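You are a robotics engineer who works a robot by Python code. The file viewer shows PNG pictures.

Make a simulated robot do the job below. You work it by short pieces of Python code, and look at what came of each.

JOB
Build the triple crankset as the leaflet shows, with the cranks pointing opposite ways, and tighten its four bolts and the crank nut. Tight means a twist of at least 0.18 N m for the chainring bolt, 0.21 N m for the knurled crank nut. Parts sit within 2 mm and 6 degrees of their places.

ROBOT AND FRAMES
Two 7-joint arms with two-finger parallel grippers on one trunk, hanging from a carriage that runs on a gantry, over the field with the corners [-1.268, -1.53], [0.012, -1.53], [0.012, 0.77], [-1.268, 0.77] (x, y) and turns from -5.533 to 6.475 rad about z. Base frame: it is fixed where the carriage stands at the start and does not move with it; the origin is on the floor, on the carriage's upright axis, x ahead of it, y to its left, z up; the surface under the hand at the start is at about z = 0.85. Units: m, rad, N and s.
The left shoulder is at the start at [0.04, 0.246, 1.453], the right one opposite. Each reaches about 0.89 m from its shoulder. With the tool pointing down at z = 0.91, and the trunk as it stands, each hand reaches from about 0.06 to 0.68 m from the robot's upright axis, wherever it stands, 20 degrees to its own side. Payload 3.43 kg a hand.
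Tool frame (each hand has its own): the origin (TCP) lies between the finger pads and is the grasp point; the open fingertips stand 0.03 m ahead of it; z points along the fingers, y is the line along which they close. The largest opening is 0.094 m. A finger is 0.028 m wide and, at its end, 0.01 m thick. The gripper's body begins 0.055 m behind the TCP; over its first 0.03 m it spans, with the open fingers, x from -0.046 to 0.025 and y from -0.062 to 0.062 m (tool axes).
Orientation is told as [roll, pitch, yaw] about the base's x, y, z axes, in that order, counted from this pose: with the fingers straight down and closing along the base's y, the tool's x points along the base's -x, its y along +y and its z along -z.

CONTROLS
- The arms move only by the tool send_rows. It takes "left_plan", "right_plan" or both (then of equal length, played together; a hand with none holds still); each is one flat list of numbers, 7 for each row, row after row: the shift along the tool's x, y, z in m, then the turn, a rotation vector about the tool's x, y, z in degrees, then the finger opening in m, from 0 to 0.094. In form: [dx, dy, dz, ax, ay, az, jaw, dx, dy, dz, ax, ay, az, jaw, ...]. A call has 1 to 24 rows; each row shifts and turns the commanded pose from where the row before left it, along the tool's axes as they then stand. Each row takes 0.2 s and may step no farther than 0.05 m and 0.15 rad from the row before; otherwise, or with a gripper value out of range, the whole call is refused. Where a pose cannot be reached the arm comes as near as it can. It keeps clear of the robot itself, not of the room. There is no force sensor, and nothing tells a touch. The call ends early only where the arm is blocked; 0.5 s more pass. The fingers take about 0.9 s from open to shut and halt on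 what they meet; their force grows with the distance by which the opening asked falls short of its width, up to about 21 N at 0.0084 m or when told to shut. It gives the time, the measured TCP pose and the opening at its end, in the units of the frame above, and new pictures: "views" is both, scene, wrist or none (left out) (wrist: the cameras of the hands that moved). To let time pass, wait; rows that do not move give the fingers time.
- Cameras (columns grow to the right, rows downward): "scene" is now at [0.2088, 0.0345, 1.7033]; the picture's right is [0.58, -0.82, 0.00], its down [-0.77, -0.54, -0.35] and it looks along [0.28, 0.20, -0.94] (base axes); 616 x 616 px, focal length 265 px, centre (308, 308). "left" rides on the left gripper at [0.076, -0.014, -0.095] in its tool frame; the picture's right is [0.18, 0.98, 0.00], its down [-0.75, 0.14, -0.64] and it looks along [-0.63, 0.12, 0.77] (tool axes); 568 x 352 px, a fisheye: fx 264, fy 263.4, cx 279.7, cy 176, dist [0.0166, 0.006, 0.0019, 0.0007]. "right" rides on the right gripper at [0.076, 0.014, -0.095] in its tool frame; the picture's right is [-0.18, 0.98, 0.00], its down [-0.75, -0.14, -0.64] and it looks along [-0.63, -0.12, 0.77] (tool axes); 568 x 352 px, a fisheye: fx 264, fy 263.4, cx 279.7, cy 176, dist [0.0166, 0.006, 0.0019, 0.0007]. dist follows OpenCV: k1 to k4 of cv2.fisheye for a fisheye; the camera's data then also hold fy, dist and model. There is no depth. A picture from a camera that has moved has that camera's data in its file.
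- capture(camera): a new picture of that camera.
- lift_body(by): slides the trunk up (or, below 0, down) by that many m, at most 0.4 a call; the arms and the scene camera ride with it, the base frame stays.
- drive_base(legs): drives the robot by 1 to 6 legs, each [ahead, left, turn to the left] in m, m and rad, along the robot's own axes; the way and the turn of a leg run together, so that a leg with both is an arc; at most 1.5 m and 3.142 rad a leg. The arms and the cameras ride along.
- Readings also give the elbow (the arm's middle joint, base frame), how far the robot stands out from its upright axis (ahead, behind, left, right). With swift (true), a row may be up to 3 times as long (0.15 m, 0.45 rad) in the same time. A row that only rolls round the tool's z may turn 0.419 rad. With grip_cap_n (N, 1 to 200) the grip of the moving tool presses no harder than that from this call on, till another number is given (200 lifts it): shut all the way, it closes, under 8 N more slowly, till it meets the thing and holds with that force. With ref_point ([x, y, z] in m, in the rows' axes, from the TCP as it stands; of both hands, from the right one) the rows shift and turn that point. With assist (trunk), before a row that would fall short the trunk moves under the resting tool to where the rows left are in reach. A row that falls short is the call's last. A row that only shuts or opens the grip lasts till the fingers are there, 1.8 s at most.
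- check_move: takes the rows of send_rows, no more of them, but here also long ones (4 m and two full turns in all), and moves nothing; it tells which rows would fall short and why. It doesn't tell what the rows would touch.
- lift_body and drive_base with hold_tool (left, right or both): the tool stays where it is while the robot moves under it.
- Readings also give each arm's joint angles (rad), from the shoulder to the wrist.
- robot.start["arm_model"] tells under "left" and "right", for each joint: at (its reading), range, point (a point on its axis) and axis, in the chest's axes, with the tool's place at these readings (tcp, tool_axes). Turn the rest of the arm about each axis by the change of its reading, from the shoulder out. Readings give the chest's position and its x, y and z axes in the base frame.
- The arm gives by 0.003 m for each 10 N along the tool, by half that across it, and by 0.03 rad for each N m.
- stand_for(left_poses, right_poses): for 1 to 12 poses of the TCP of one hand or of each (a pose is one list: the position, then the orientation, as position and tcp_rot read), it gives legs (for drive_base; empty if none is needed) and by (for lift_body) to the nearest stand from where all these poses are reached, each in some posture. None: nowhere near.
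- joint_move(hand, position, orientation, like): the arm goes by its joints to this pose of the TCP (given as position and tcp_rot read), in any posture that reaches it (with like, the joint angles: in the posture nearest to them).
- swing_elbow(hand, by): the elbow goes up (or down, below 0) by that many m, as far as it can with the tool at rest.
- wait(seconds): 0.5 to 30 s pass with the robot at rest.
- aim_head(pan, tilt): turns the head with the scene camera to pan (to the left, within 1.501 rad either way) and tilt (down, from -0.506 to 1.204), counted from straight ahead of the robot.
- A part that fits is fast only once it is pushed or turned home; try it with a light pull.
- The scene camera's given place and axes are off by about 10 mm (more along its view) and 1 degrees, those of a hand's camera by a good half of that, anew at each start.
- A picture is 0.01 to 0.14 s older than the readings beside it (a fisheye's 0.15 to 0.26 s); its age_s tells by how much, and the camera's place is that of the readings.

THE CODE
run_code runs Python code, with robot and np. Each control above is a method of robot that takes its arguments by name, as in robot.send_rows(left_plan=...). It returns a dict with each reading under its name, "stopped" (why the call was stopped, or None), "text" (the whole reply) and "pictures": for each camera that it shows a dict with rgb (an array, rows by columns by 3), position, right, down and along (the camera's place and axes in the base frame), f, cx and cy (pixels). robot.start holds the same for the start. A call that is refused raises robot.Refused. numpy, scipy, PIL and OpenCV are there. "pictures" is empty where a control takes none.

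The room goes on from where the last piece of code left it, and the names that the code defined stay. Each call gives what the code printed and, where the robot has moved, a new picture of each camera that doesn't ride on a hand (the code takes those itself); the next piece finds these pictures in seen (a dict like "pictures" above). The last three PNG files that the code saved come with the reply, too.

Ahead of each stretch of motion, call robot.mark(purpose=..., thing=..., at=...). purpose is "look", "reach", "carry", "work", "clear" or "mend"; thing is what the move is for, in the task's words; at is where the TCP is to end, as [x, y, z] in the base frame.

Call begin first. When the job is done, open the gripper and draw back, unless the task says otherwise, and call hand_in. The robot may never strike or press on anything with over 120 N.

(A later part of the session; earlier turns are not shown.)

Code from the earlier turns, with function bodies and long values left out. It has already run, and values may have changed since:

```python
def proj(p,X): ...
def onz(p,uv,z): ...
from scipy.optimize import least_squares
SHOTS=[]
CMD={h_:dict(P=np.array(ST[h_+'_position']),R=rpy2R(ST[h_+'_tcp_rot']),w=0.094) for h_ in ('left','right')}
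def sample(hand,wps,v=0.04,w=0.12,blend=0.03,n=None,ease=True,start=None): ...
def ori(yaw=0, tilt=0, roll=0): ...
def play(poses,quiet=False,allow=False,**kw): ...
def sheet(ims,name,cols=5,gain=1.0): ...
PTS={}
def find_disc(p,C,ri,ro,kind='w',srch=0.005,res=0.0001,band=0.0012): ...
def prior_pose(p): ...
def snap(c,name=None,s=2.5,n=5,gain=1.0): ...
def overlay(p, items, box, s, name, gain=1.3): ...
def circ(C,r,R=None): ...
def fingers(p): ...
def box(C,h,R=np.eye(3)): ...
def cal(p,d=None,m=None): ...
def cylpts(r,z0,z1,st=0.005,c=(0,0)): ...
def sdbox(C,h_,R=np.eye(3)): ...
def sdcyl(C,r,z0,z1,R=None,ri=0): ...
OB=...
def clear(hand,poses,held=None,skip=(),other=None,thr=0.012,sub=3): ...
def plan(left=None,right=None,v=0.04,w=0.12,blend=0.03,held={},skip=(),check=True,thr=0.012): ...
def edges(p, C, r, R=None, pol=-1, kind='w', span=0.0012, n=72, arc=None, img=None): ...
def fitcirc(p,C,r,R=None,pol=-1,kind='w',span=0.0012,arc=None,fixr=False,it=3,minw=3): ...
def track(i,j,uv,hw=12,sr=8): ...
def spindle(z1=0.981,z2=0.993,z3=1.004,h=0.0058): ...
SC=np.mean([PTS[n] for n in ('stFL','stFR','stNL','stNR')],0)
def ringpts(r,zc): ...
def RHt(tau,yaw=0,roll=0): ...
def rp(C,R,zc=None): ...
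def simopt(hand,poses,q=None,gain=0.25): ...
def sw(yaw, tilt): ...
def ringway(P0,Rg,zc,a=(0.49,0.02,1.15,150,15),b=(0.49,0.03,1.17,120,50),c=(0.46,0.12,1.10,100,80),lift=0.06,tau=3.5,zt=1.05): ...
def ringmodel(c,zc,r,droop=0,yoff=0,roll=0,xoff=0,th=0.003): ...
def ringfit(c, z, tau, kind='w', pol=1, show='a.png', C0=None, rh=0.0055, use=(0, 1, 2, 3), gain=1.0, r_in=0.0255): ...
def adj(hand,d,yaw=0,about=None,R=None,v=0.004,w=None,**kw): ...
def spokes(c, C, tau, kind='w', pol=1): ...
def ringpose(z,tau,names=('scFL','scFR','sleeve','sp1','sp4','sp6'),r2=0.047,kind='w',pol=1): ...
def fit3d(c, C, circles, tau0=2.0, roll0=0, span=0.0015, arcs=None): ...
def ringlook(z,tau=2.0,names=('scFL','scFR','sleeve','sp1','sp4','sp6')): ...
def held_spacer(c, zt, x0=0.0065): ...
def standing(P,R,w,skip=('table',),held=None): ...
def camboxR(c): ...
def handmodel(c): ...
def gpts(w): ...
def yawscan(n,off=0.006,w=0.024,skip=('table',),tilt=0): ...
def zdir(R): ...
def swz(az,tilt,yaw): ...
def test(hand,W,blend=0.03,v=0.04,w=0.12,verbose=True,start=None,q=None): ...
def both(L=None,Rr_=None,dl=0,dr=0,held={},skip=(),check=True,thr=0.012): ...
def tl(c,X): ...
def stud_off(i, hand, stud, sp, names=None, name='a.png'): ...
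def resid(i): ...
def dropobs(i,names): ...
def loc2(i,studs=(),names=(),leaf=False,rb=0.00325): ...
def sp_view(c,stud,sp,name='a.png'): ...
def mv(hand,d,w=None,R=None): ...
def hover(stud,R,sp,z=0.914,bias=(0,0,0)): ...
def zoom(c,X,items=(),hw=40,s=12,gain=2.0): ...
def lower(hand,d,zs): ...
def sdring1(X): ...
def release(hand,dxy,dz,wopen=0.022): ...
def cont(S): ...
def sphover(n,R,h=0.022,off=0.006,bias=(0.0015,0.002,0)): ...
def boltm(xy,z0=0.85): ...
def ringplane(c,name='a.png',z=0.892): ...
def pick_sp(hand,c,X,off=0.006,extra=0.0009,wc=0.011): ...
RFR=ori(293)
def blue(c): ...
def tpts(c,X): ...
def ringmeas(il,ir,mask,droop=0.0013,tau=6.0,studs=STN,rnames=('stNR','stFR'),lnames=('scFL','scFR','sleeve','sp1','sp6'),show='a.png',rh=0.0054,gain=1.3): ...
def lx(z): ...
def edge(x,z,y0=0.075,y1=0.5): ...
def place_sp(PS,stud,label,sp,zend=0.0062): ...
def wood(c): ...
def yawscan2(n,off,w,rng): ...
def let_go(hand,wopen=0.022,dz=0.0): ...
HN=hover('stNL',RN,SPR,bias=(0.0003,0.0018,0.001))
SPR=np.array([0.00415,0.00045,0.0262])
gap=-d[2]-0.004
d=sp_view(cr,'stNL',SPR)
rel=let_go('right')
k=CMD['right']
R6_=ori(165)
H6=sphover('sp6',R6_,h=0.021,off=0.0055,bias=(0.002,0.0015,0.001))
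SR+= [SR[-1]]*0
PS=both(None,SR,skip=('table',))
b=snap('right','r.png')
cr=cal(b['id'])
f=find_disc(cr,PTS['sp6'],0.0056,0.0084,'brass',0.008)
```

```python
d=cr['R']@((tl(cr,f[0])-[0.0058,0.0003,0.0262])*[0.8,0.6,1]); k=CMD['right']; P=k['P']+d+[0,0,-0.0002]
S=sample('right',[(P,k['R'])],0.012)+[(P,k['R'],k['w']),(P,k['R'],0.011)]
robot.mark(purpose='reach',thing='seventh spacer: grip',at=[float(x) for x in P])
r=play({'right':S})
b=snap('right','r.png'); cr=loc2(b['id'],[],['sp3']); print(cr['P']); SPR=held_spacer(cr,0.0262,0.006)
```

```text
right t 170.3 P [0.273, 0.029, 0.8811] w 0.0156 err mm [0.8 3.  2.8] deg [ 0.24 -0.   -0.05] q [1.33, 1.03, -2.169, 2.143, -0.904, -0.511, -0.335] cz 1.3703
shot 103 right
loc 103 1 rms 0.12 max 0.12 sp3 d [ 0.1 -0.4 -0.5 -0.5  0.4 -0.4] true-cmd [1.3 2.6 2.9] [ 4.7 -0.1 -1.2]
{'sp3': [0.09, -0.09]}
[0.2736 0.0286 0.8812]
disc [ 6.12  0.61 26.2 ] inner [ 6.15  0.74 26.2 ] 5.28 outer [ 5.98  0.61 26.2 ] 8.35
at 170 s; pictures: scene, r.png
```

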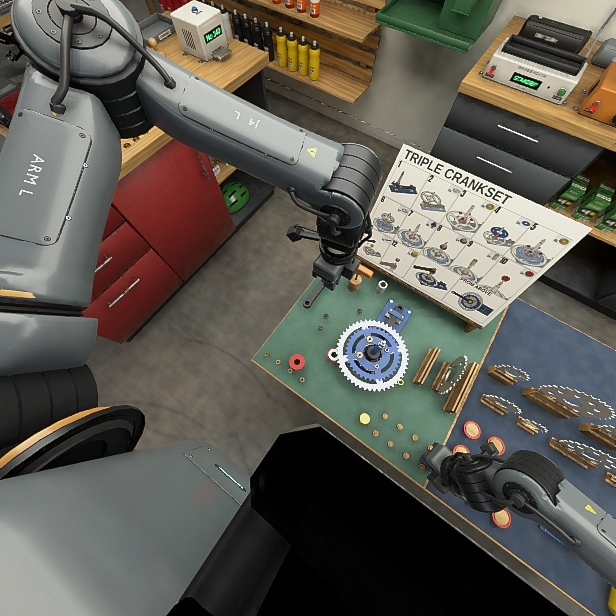

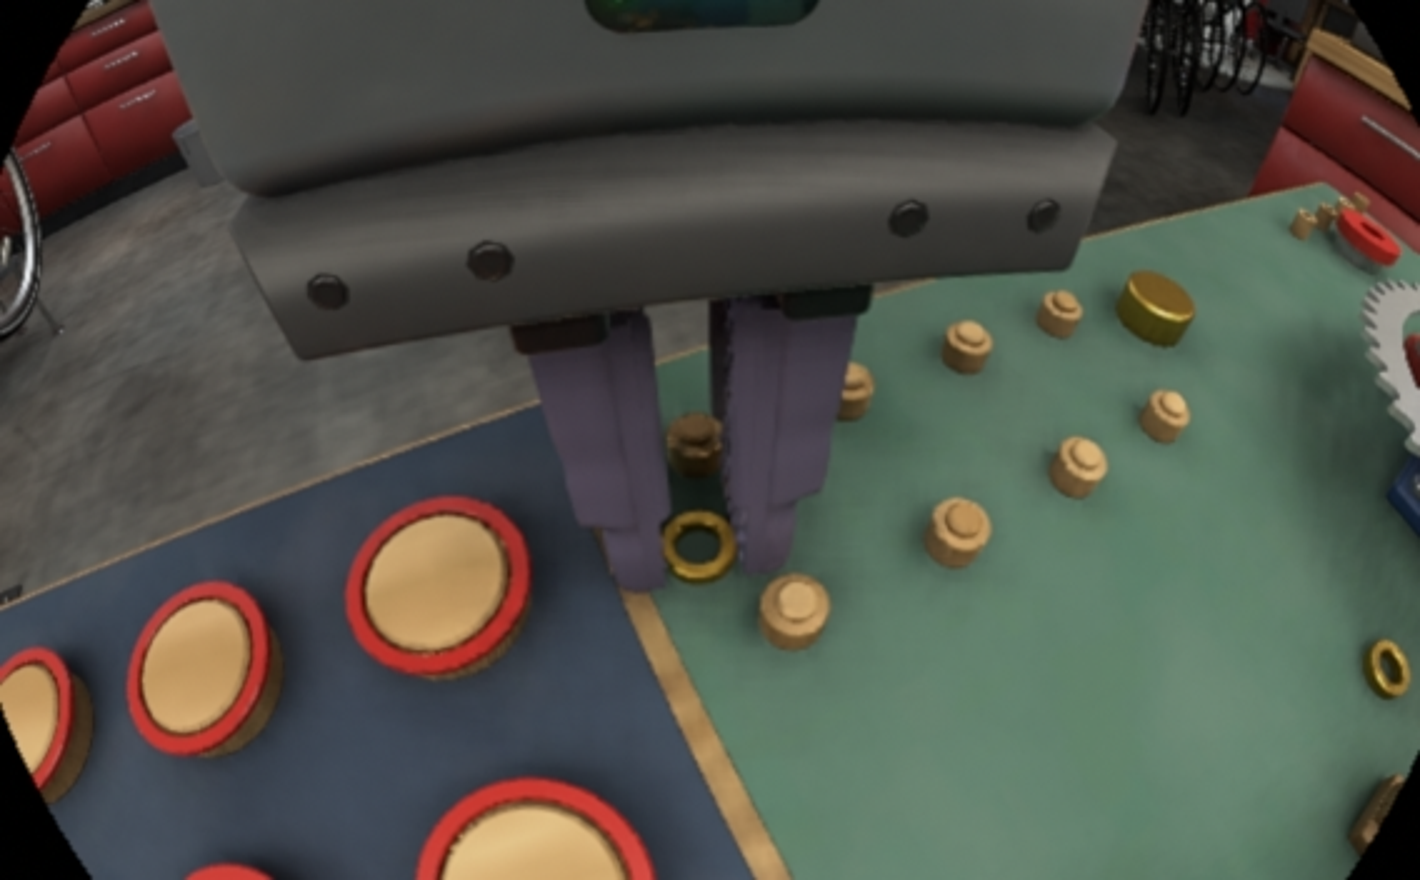

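```python
SPR=np.array([0.00575,0.00055,0.0268]); k=CMD['right']; RNR=ori(203); HNR=hover('stNR',RNR,SPR,bias=(0.001,0.0015,0.0015))
lift=[(k['P']+[0,0,z],k['R'],k['w']) for z in (0.008,0.028)]
SR=lift+sample('right',[(k['P']+[0.003,0.008,0.06],k['R']),((0.335,0.16,1.02),ori(188)),(HNR+[-0.009,-0.008,0.085],RNR),(HNR+[0,0,0.045],RNR),(HNR,RNR)],0.04,0.13,0.04,start=cont(lift))
PS=both(None,SR,skip=('table',))
w_=clear('right',SR,skip=('table',),thr=0.004)
assert all(n.startswith(('peg','st')) for n in w_), w_
cr,dR=place_sp(PS,'stNR','near right',SPR,0.006)
```

```text
right 13 rows; near: {'peg0': (0.0002, 'tip', 1), 'peg4': (0.0059, 'tip', 1), 'spindle': (0.0092, 'rail', 13), 'stNR': (0.0013, 'tip', 13), 'hub': (0.0115, 'tip', 13), 'ring2': (0.0095, 'tip', 13)}
every row is in reach
right 13 rows; near: {'peg0': (0.0002, 'tip', 1), 'stNR': (0.0013, 'tip', 13)}
right t 173.4 P [0.3853, 0.2561, 0.9368] w 0.0156 err mm [ 1.3  2.4 -2.5] deg [ 0.1  -0.39 -0.11] q [1.473, 0.276, -2.011, 1.791, -1.131, -0.195, -0.475] cz 1.3715
shot 104 right
loc 104 3 rms 0.09 max 0.11 stFL d [-0.3 -0.   0.1  0.   0.2 -0.5] true-cmd [ 1.   2.9 -1.8] [ 1.8 -6.  -2.8]
{'stFL': [0.08, -0.08], 'stNL': [-0.06, 0.04], 'stFR': [-0.04, 0.06]}
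disc [ 5.87  0.3  26.8 ] inner [ 5.72  0.38 26.8 ] 5.44 outer [ 5.95  0.45 26.8 ] 8.48
stud - spacer mm [-0.19 -1.39 -3.76]
NOT LOWERED
at 173 s; pictures: scene, r.png, b.png
```

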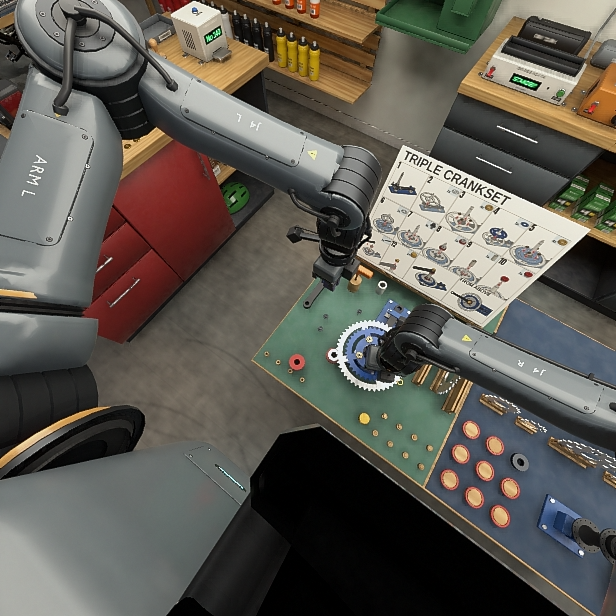

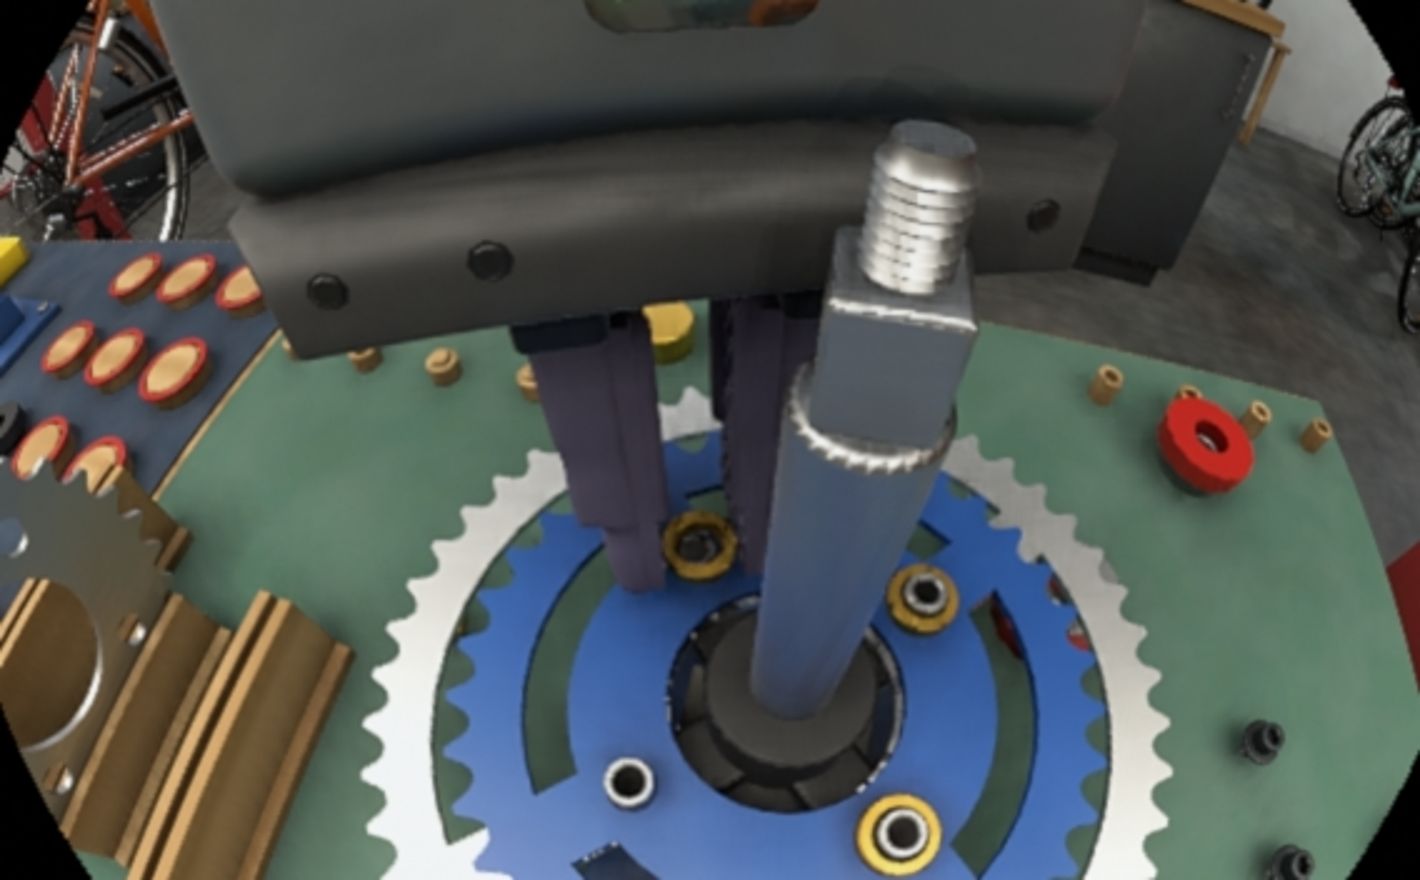

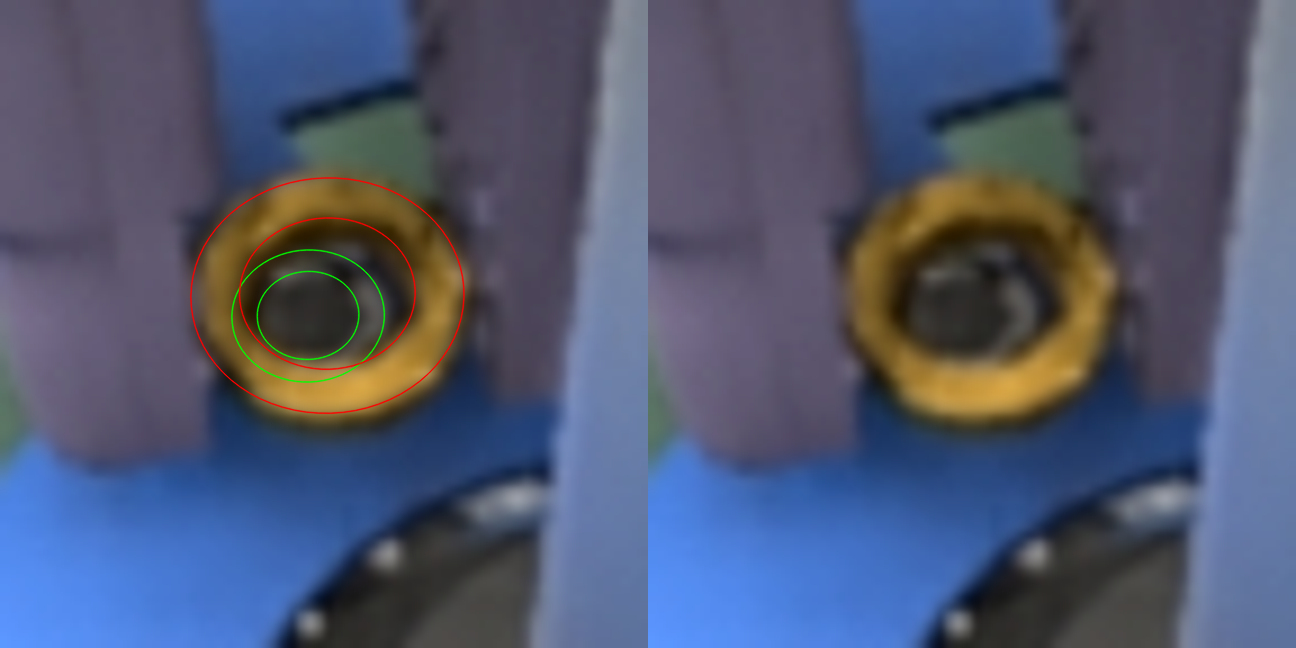

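```python
play({'right':lower('right',dR*0.8,[0.0003,0.0,-0.0015,-0.004,-0.007])})
b=snap('right'); cr=loc2(b['id'],['stFL','stNL','stFR'],[]); d=sp_view(cr,'stNR',SPR)
```

```text
right t 174.7 P [0.3846, 0.2555, 0.9326] w 0.0158 err mm [0.8 2.9 0.3] deg [ 0.34 -0.36 -0.16] q [1.466, 0.283, -2.016, 1.789, -1.119, -0.204, -0.482] cz 1.3714
shot 105 right
loc 105 3 rms 0.13 max 0.18 stFL d [-0.4 -0.9  0.2 -0.1  0.3 -0.6] true-cmd [0.9 2.4 1.4] [ 5.9 -6.8 -3.6]
{'stFL': [0.15, -0.09], 'stNL': [-0.07, 0.11], 'stFR': [-0.04, 0.03]}
stud - spacer mm [ 0.02  0.11 -0.02]
at 175 s; pictures: scene, a.png
```

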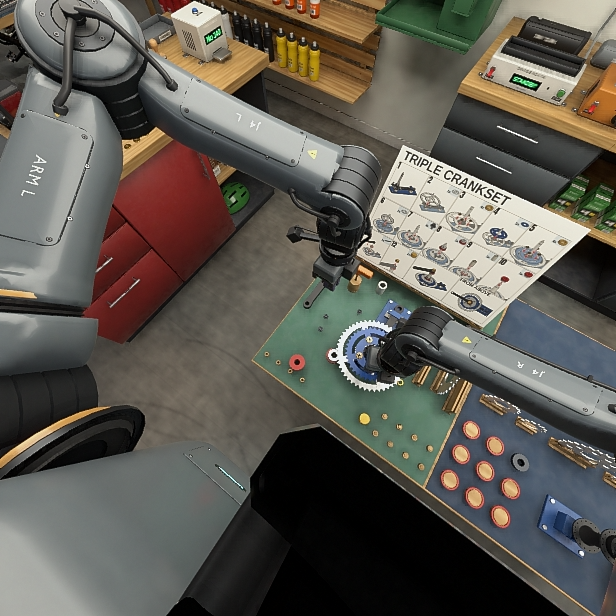

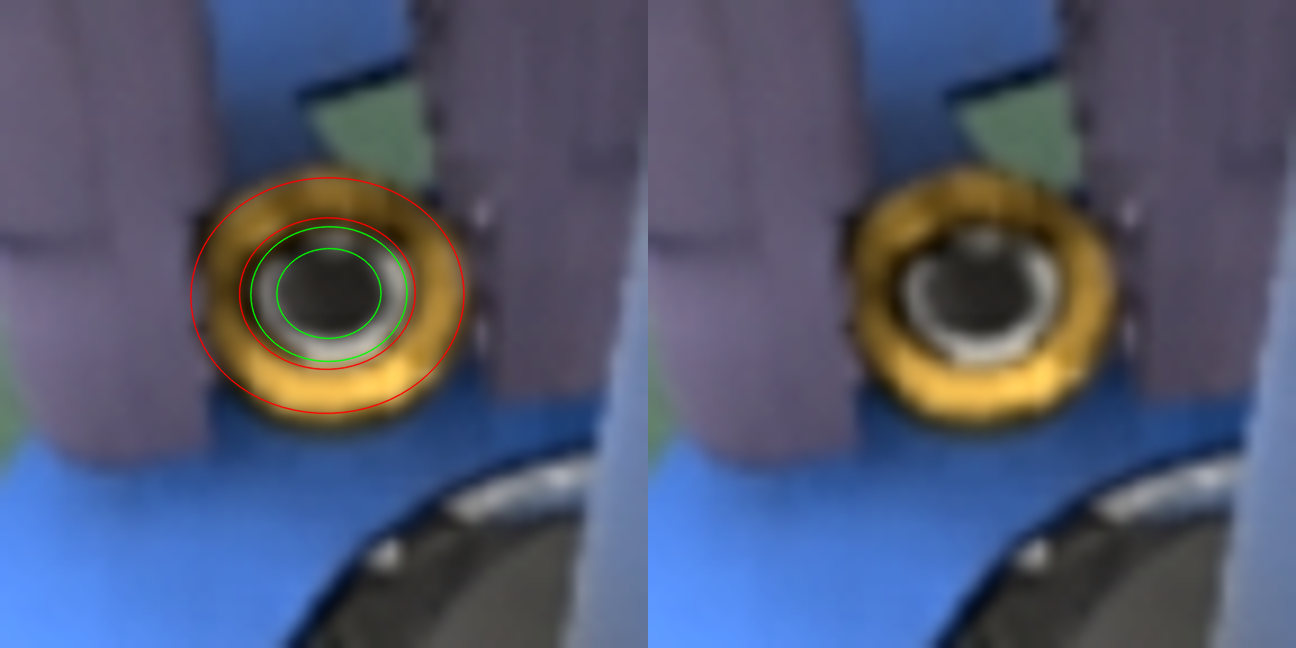

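```python
for i in (63,65,68,97,99,102,103,92):
    c=cal(i); f=find_disc(c,PTS['sp3'],0.0056,0.0084,'brass',0.003); print(i,np.round(f[0],4),end='; ')
R3=ori(271); G3=np.r_[PTS['sp3'][:2],0.8503]-R3@[0.009,0,0.03]; print(standing(G3,R3,0.022))
it=[]
for sg in (1,-1):
    it+=[(G3+x@R3.T,(255,255,0)) for x in box([0,sg*(0.011+0.005),0.017],np.array([0.014,0.005,0.013]))]+[(G3+x@R3.T,(255,0,255)) for x in box([0,sg*(0.011+0.0078),-0.006],np.array([0.014,0.0078,0.009]))]
rk=[(x,(255,0,0)) for x in box([0.4825,0.1397,0.852],np.array([0.0595,0.0125,0.002]))]+[(x,(0,255,255)) for x in box([0.4825,0.1397,0.869],np.array([0.0595,0.007,0.015]))]
sheet([overlay(cal(99),it+rk,(960,220,1320,580),4.5,None,1.2),overlay(cal(65),it+rk,(940,240,1300,600),4.5,None,1.2),overlay(cal(105),it+rk,(150,500,510,860),4.5,None,1.2),overlay(cal(96),it+rk,(1020,440,1380,800),4.5,None,1.2)],'a.png',2)
```

```text
63 [0.406  0.1762 0.8541]; 65 [0.4059 0.1763 0.8541]; 68 [0.4058 0.1763 0.8541]; 97 [0.405  0.1759 0.8541]; 99 [0.4058 0.1763 0.8541]; 102 [0.4066 0.1789 0.8541]; 103 [0.4059 0.1763 0.8541]; 92 [0.4068 0.1755 0.8541]; (np.float64(0.0031038813269336912), 'ring1', np.str_('finger'))
at 175 s; pictures: a.png
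```

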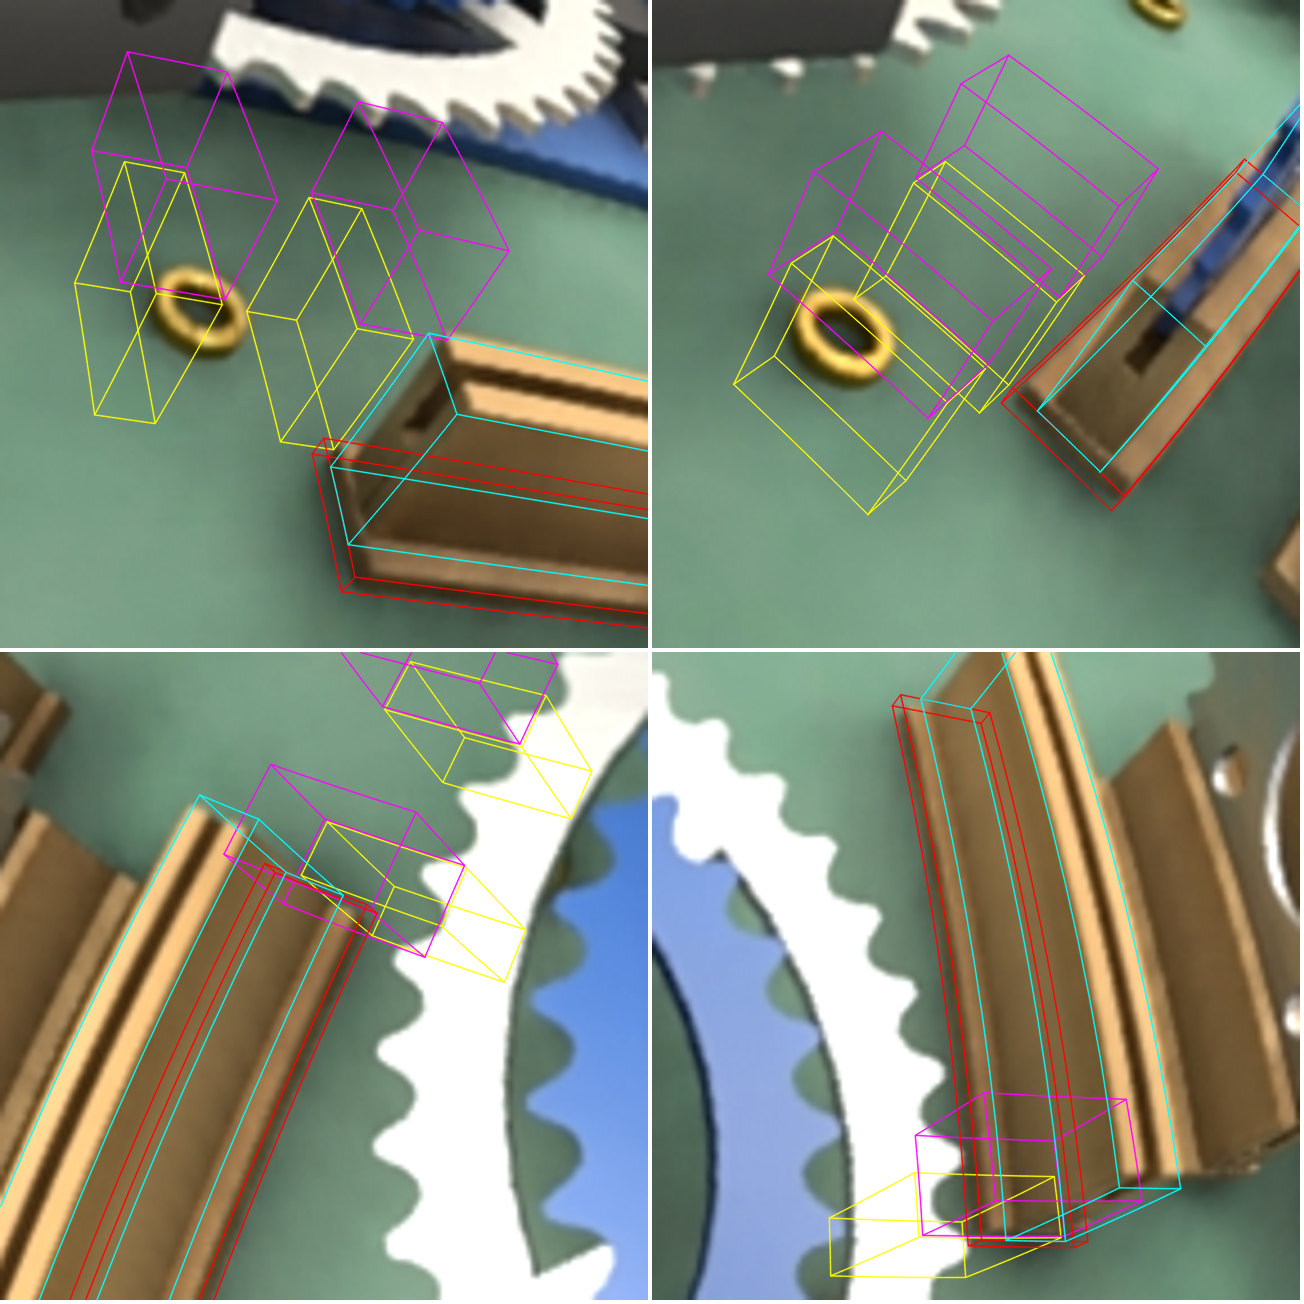

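```python
OB['rackB']=sdbox(np.array([0.4825,0.1397,0.8675]),np.array([0.057,0.0065,0.0175])); OB['rackB0']=sdbox(np.array([0.4825,0.1397,0.852]),np.array([0.057,0.011,0.002]))
rel=let_go('right',dz=0.0022); k=CMD['right']
H3=G3+[-0.001,-0.0022-0.0018,0.012]
SR=rel+sample('right',[(rel[-1][0]+[-0.002,-0.001,0.03],k['R']),((0.378,0.215,1.005),ori(225)),(H3+[0,0,0.105],R3,0.022),(H3+[0,0,0.06],R3)],0.035,0.14,0.025,start=cont(rel),ease=False)
SR+=[(H3+[0,0,z],R3,0.022) for z in (0.04,0.022,0.008,0)]
PS=both(None,SR,skip=('table',))
```

```text
right 18 rows; near: {'spindle': (0.0087, 'housing', 1), 'stNR': (-0.0009, 'tip', 1), 'spider45': (0.0101, 'tip', 1), 'ring1': (0.0071, 'finger', 18), 'ring2': (0.0003, 'tip', 1), 'thread': (0.0106, 'cam', 1), 'rackB': (0.0033, 'tip', 16), 'rackB0': (0.0083, 'tip', 18)}
every row is in reach
at 175 s; pictures: scene
```

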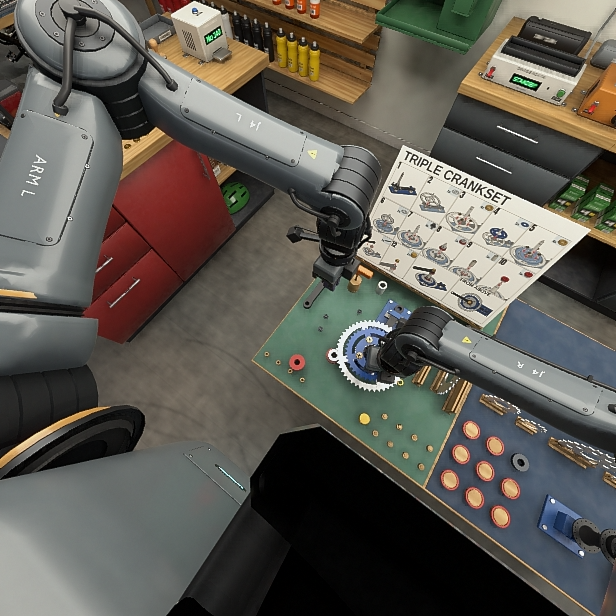

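```python
robot.mark(purpose='reach',thing='eighth spacer (after letting go of the seventh)',at=[float(x) for x in H3])
r=play(PS)
b=snap('right','r.png')
```

```text
right t 179.1 P [0.4054, 0.1655, 0.8942] w 0.0215 err mm [0.4 2.3 1.9] deg [ 0.06 -0.23  0.02] q [1.47, 0.459, -2.157, 1.761, -0.962, -0.204, -1.89] cz 1.3743
shot 106 right
at 179 s; pictures: scene, r.png
```

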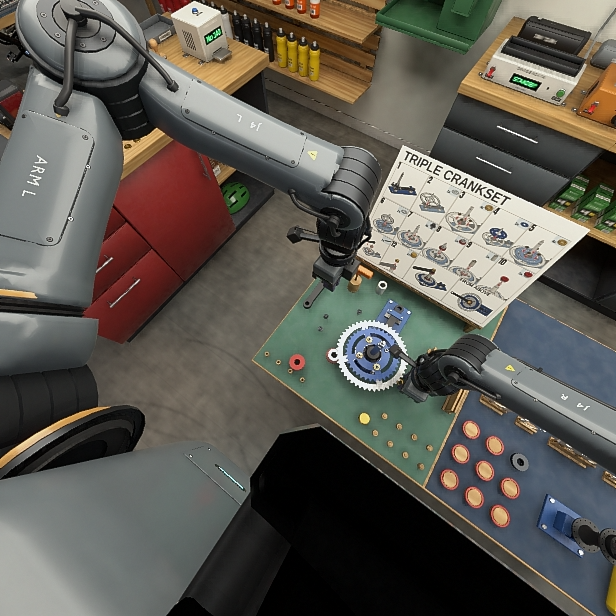

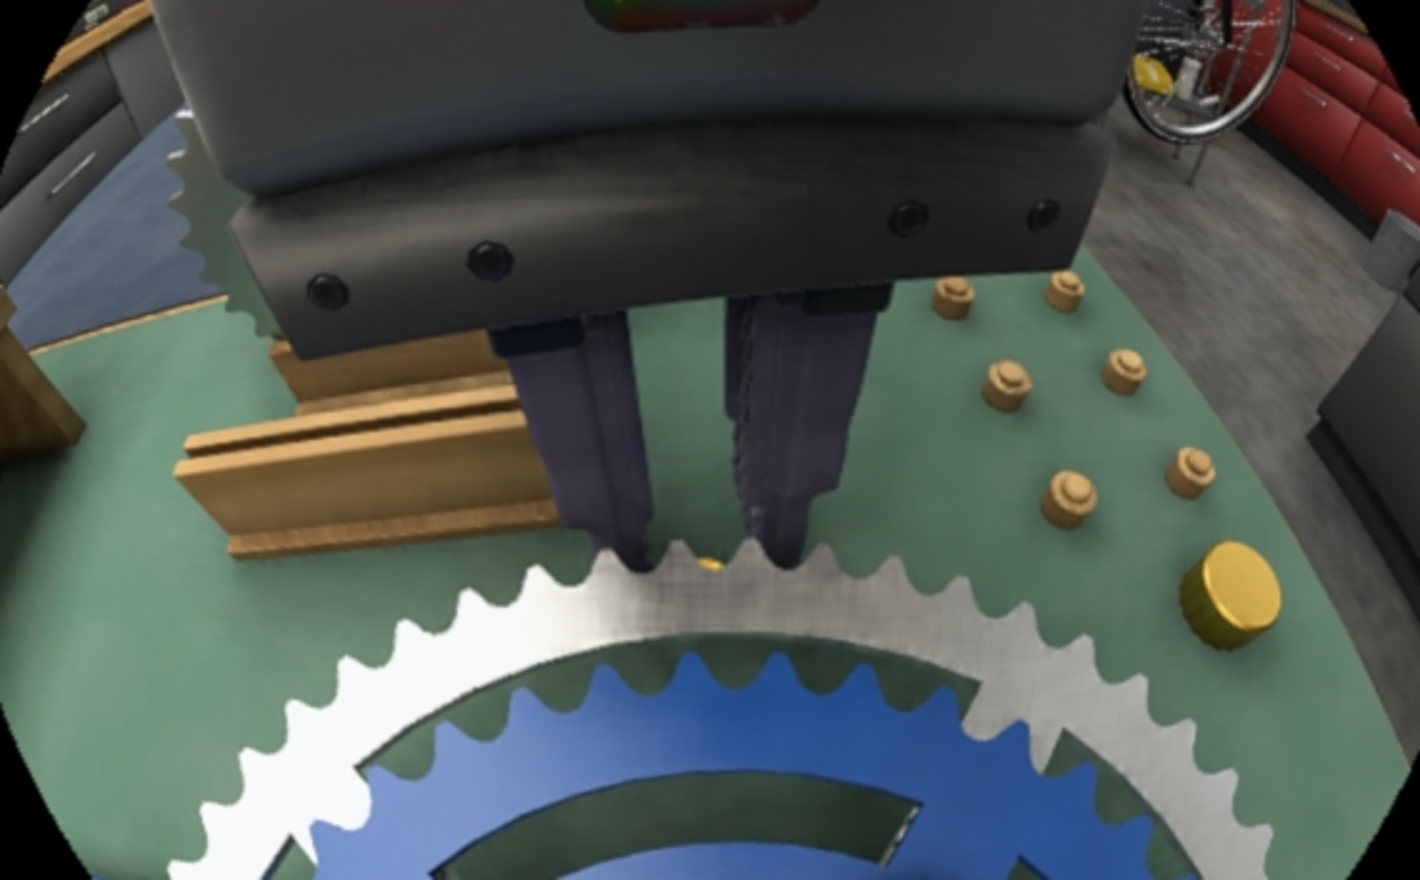

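```python
def loc_circ(i,circles,pts=(),span=0.003,verbose=True):
    # pose from circle edges: circles=(C,r,pol,img fn,arc); pts=(X,uv)
    p=SHOTS[i]; prior_pose(p)
    for it in range(3):
        c=cal(p); data=[]
        for C,r_,pol,mk,arc in circles:
            t,rr,w,D=edges(mk(c),C,r_,None,pol,'w',span if it==0 else 0.001,60,arc); k=w>0.5*np.percentile(w,75); uv=proj(c,np.array(C)+D[k]*rr[k,None]); ok=(uv[:,1]>2)&(uv[:,1]<349); data.append((np.array(C),r_,uv[ok]))
        def f(d):
            c=cal(p,d); o=[(np.linalg.norm(onz(c,uv,C[2])[:,:2]-C[:2],axis=1)-r_)/0.0006 for C,r_,uv in data]+[(proj(c,X)[0]-uv)/0.25 for X,uv in pts]
            return np.concatenate(o+[d[:3]/0.0007,d[3:]/0.0014])
        s=least_squares(f,p['d'],x_scale=1e-3,loss='soft_l1'); p['d']=s.x
    c=cal(p); print('d',np.round(p['d']*1000,1),'true-cmd',np.round((c['P']-p['cmd']['P'])*1000,1),'rms',np.round(np.sqrt((s.fun[:-6]**2).mean()),2)); return c
# where the nut is, from well-located shots
obs=[]
for i in (63,74,91,100,101,70):
    c=cal(i); f=find_disc(c,[0.2657,0.2102,0.864],0,0.0135,'brass',0.004); f=fitcirc(c,f[0],0.0135,None,-1,'brass',0.0012); obs.append((c,proj(c,f[0])[0])); print(i,np.round(f[0],4),round(f[1]*1000,2))
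s=least_squares(lambda X:np.concatenate([proj(c,X)[0]-uv for c,uv in obs]),[0.2657,0.2102,0.864],x_scale=1e-3); NUT=s.x; print(NUT,np.round(s.fun,2))
idn=lambda c:c
c=cal(106); f=find_disc(c,NUT,0,0.0135,'brass',0.005); f=fitcirc(c,f[0],0.0135,None,-1,'brass',0.0012)
cr=loc_circ(106,[(np.r_[SC[:2],0.8923],0.0815,1,idn,(235,305)),(np.array([0.4169,0.2841,0.8998]),0.0575,1,blue,(240,300))],[(NUT,proj(c,f[0])[0])])
print(cr['P'],tl(cr,PTS['sp3'])*1000)
overlay(cr,[(circ(PTS['sp3'],0.0084),(255,0,0)),(circ(np.r_[SC[:2],0.8923],0.0995),(0,255,0)),(circ(np.r_[SC[:2],0.8923],0.0815),(0,255,0))]+fingers(cr),(540,460,880,680),9,'a.png',1.3)
```

```text
63 [0.2657 0.2102 0.864 ] 13.46
74 [0.2681 0.2116 0.864 ] 13.48
91 [0.2675 0.211  0.864 ] 13.23
100 [0.2675 0.2107 0.864 ] 13.55
101 [0.2669 0.2105 0.864 ] 13.58
70 [0.2677 0.2108 0.864 ] 13.47
[0.2661 0.2106 0.8625] [-0.95 -0.28 -0.62 -0.04 -0.47 -0.17  0.19  0.21 -0.55  0.14  0.39  0.21]
d [-1.3 -1.1 -0.9  0.3  0.6  0. ] true-cmd [0.  1.7 1.1] rms 0.33
[0.405  0.1648 0.8934] [11.259   0.8992 39.3404]
at 179 s; pictures: a.png
```

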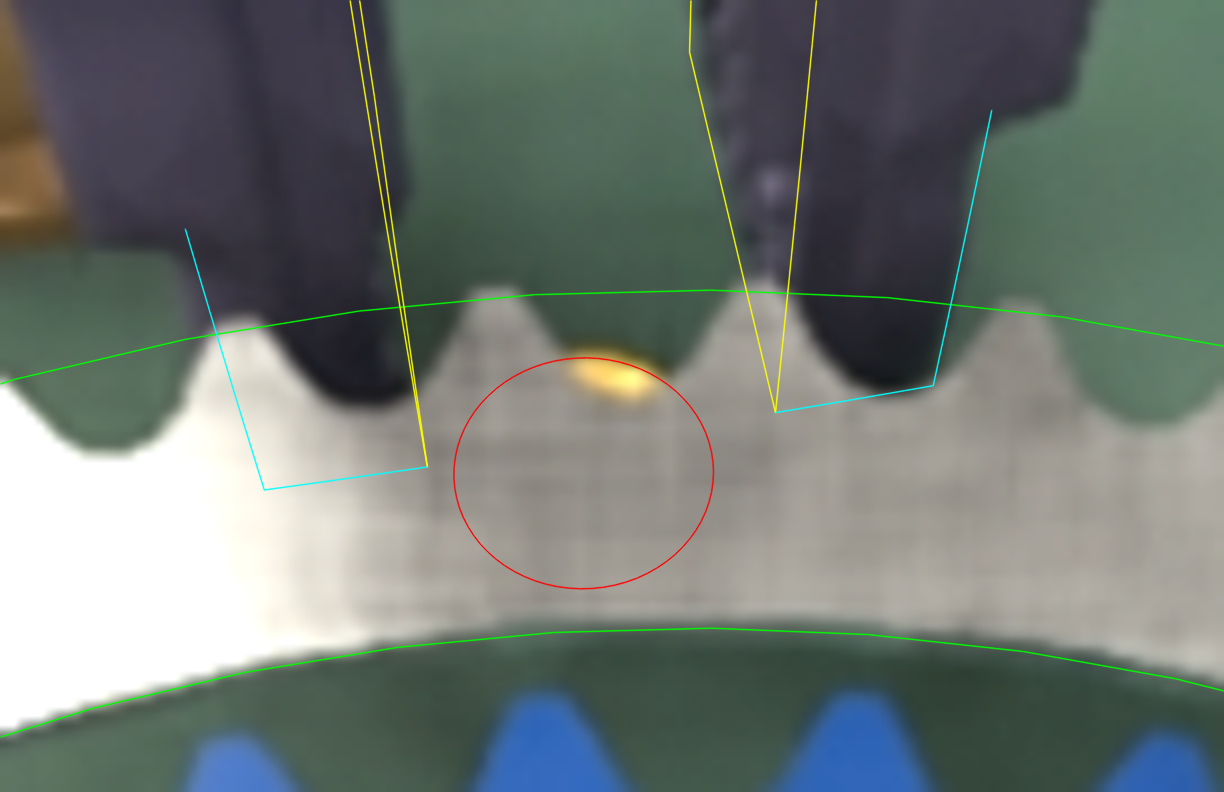

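```python
k=CMD['right']; P=k['P']+cr['R']@np.array([0.002,0.0005,0.0137])
S=[(k['P']+(P-k['P'])*[1,1,0.35],k['R'],k['w']),(k['P']+(P-k['P'])*[1,1,0.75],k['R'],k['w']),(P,k['R'],k['w']),(P,k['R'],k['w']),(P,k['R'],0.011)]
robot.mark(purpose='reach',thing='eighth spacer: grip',at=[float(x) for x in P])
r=play({'right':S})
b=snap('right','r.png'); c=cal(b['id']); f=find_disc(c,NUT,0,0.0135,'brass',0.005); f=fitcirc(c,f[0],0.0135,None,-1,'brass',0.0012)
cr=loc_circ(b['id'],[(np.r_[SC[:2],0.8923],0.0815,1,idn,(235,305)),(np.array([0.4169,0.2841,0.8998]),0.0575,1,blue,(240,300))],[(NUT,proj(c,f[0])[0])])
print(cr['P'],tl(cr,PTS['sp3'])*1000)
```

```text
right t 180.7 P [0.4078, 0.1674, 0.8796] w 0.016 err mm [2.3 2.2 1. ] deg [-0.    0.06  0.02] q [1.442, 0.44, -2.164, 1.719, -0.941, -0.206, -1.908] cz 1.3743
shot 107 right
d [-1.2 -1.2 -0.3  0.5 -0.1 -1.3] true-cmd [1.1 1.7 1.4] rms 0.29
[0.4066 0.1669 0.88  ] [ 9.2476 -0.5672 25.8435]
at 181 s; pictures: scene, r.png
```

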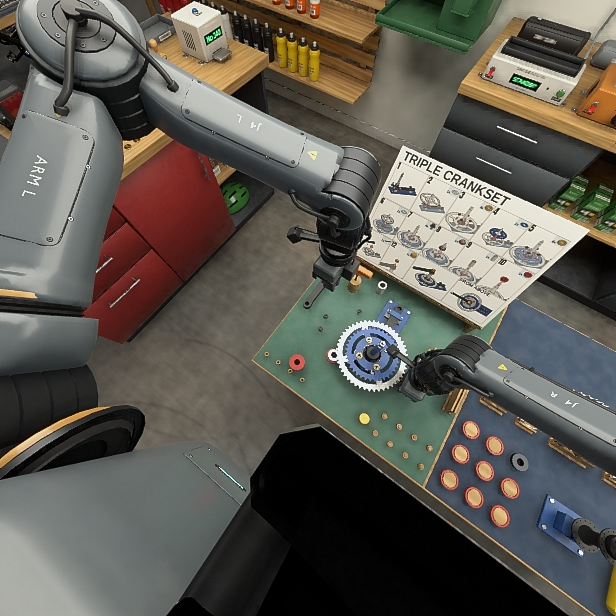

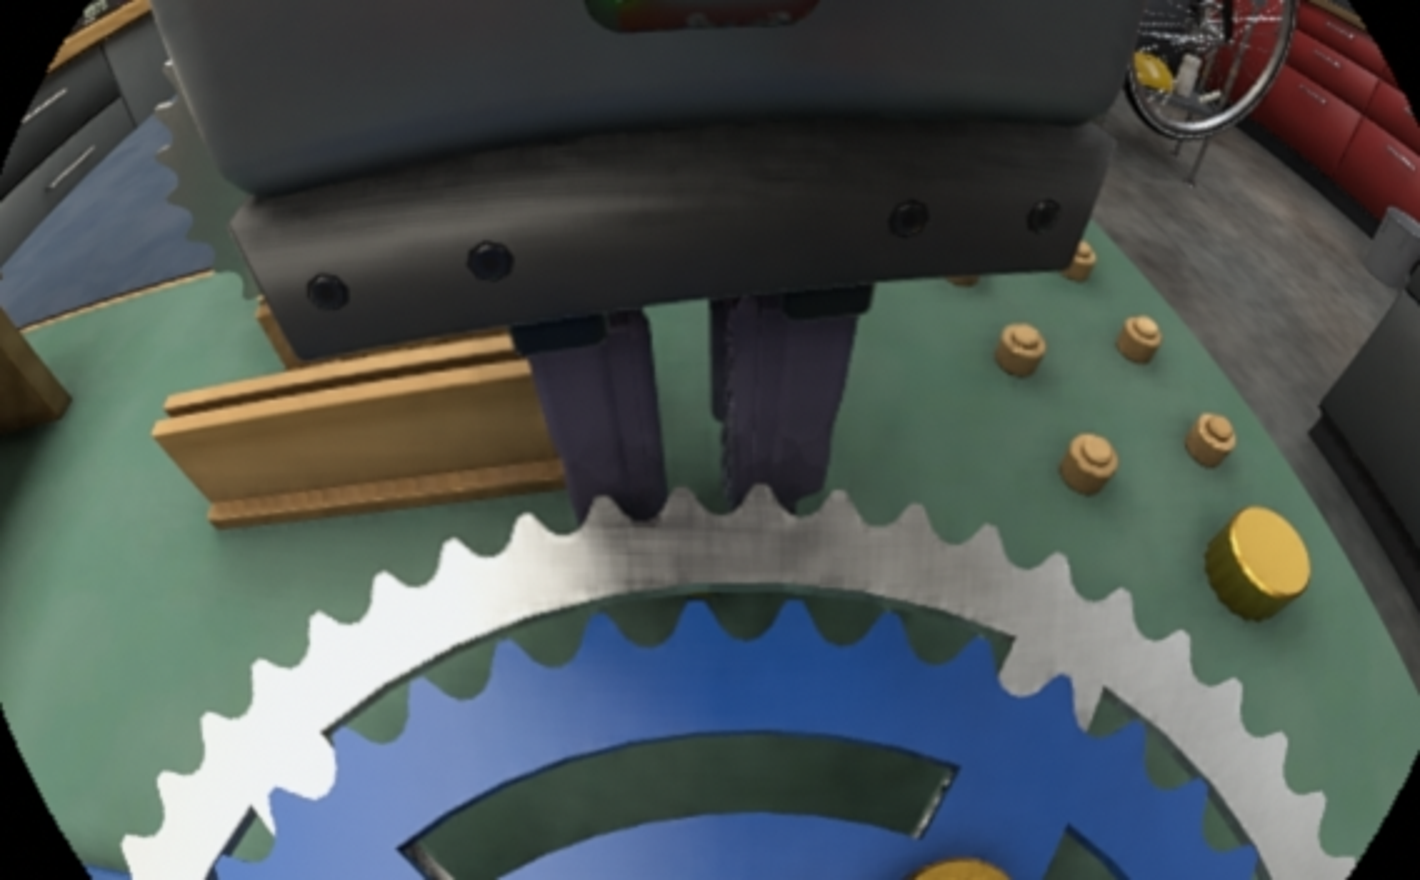

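```python
SPR=np.array([0.009,0.00035,0.026]); k=CMD['right']; HF=hover('stFR',RFR,SPR,bias=(0.001,0.0012,0.0003))
lift=[(k['P']+np.array(x)/1000,k['R'],k['w']) for x in ([-1,-1,6],[-3,-4.5,16],[-3,-6,32],[-3,-6,54])]
SR=lift+sample('right',[(k['P']+[0.001,0.003,0.10],ori(274)),(HF+[0,-0.008,0.055],RFR),(HF+[0,0,0.025],RFR),(HF,RFR)],0.03,0.12,0.025,start=cont(lift))
PS=both(None,SR,skip=('table',),held={'right':circ(SPR,0.0084)})
```

```text
right 11 rows; near: {'spindle': (0.0085, 'cam', 1), 'rackB': (0.0032, 'finger', 2), 'ring1': (0.0054, 'finger', 1), 'rackB0': (0.0041, 'tip', 1), 'stFR': (0.0017, 'tip', 11), 'ring2': (0.0099, 'tip', 11)}
every row is in reach
at 181 s; pictures: scene
```

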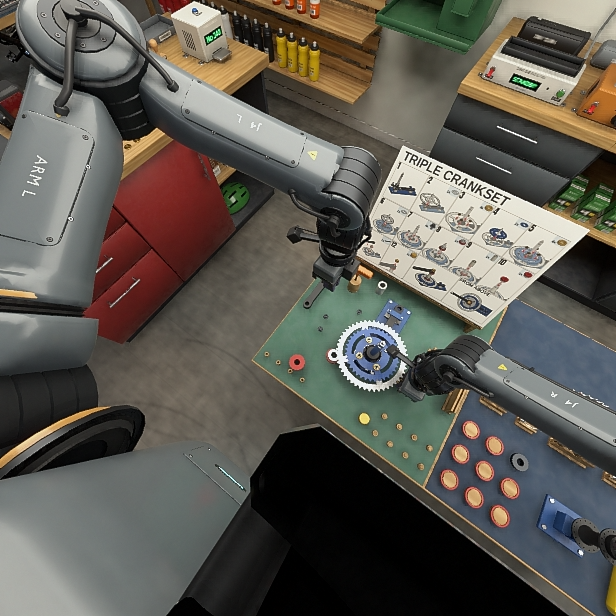

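```python
robot.mark(purpose='carry',thing='spacer onto the far right stud',at=[float(x) for x in HF-[0,0,0.009]])
r=play(PS)
b=snap('right','r.png'); cr=loc2(b['id'],['stFL','stNL','stNR'],[]); s_=held_spacer(cr,SPR[2],SPR[0]); dR=sp_view(cr,'stFR',s_)
```

```text
right t 183.4 P [0.448, 0.2517, 0.9436] w 0.0159 err mm [1.6 4.  3.9] deg [ 0.16 -0.24  0.02] q [1.555, 0.232, -2.089, 1.611, -1.045, -0.038, -2.166] cz 1.3743
shot 108 right
loc 108 3 rms 0.16 max 0.23 stFL d [-1.3 -1.1 -0.4 -0.4  0.2 -0.2] true-cmd [0.4 3.2 4.1] [ 2.  -4.3 -0.1]
{'stFL': [-0.2, 0.12], 'stNL': [0.13, -0.07], 'stNR': [-0.06, 0.01]}
disc [ 8.9   0.39 26.  ] inner [ 8.92  0.4  26.  ] 5.66 outer [ 8.89  0.32 26.  ] 8.2
stud - spacer mm [  0.43  -2.02 -10.81]
at 183 s; pictures: scene, r.png, a.png
```

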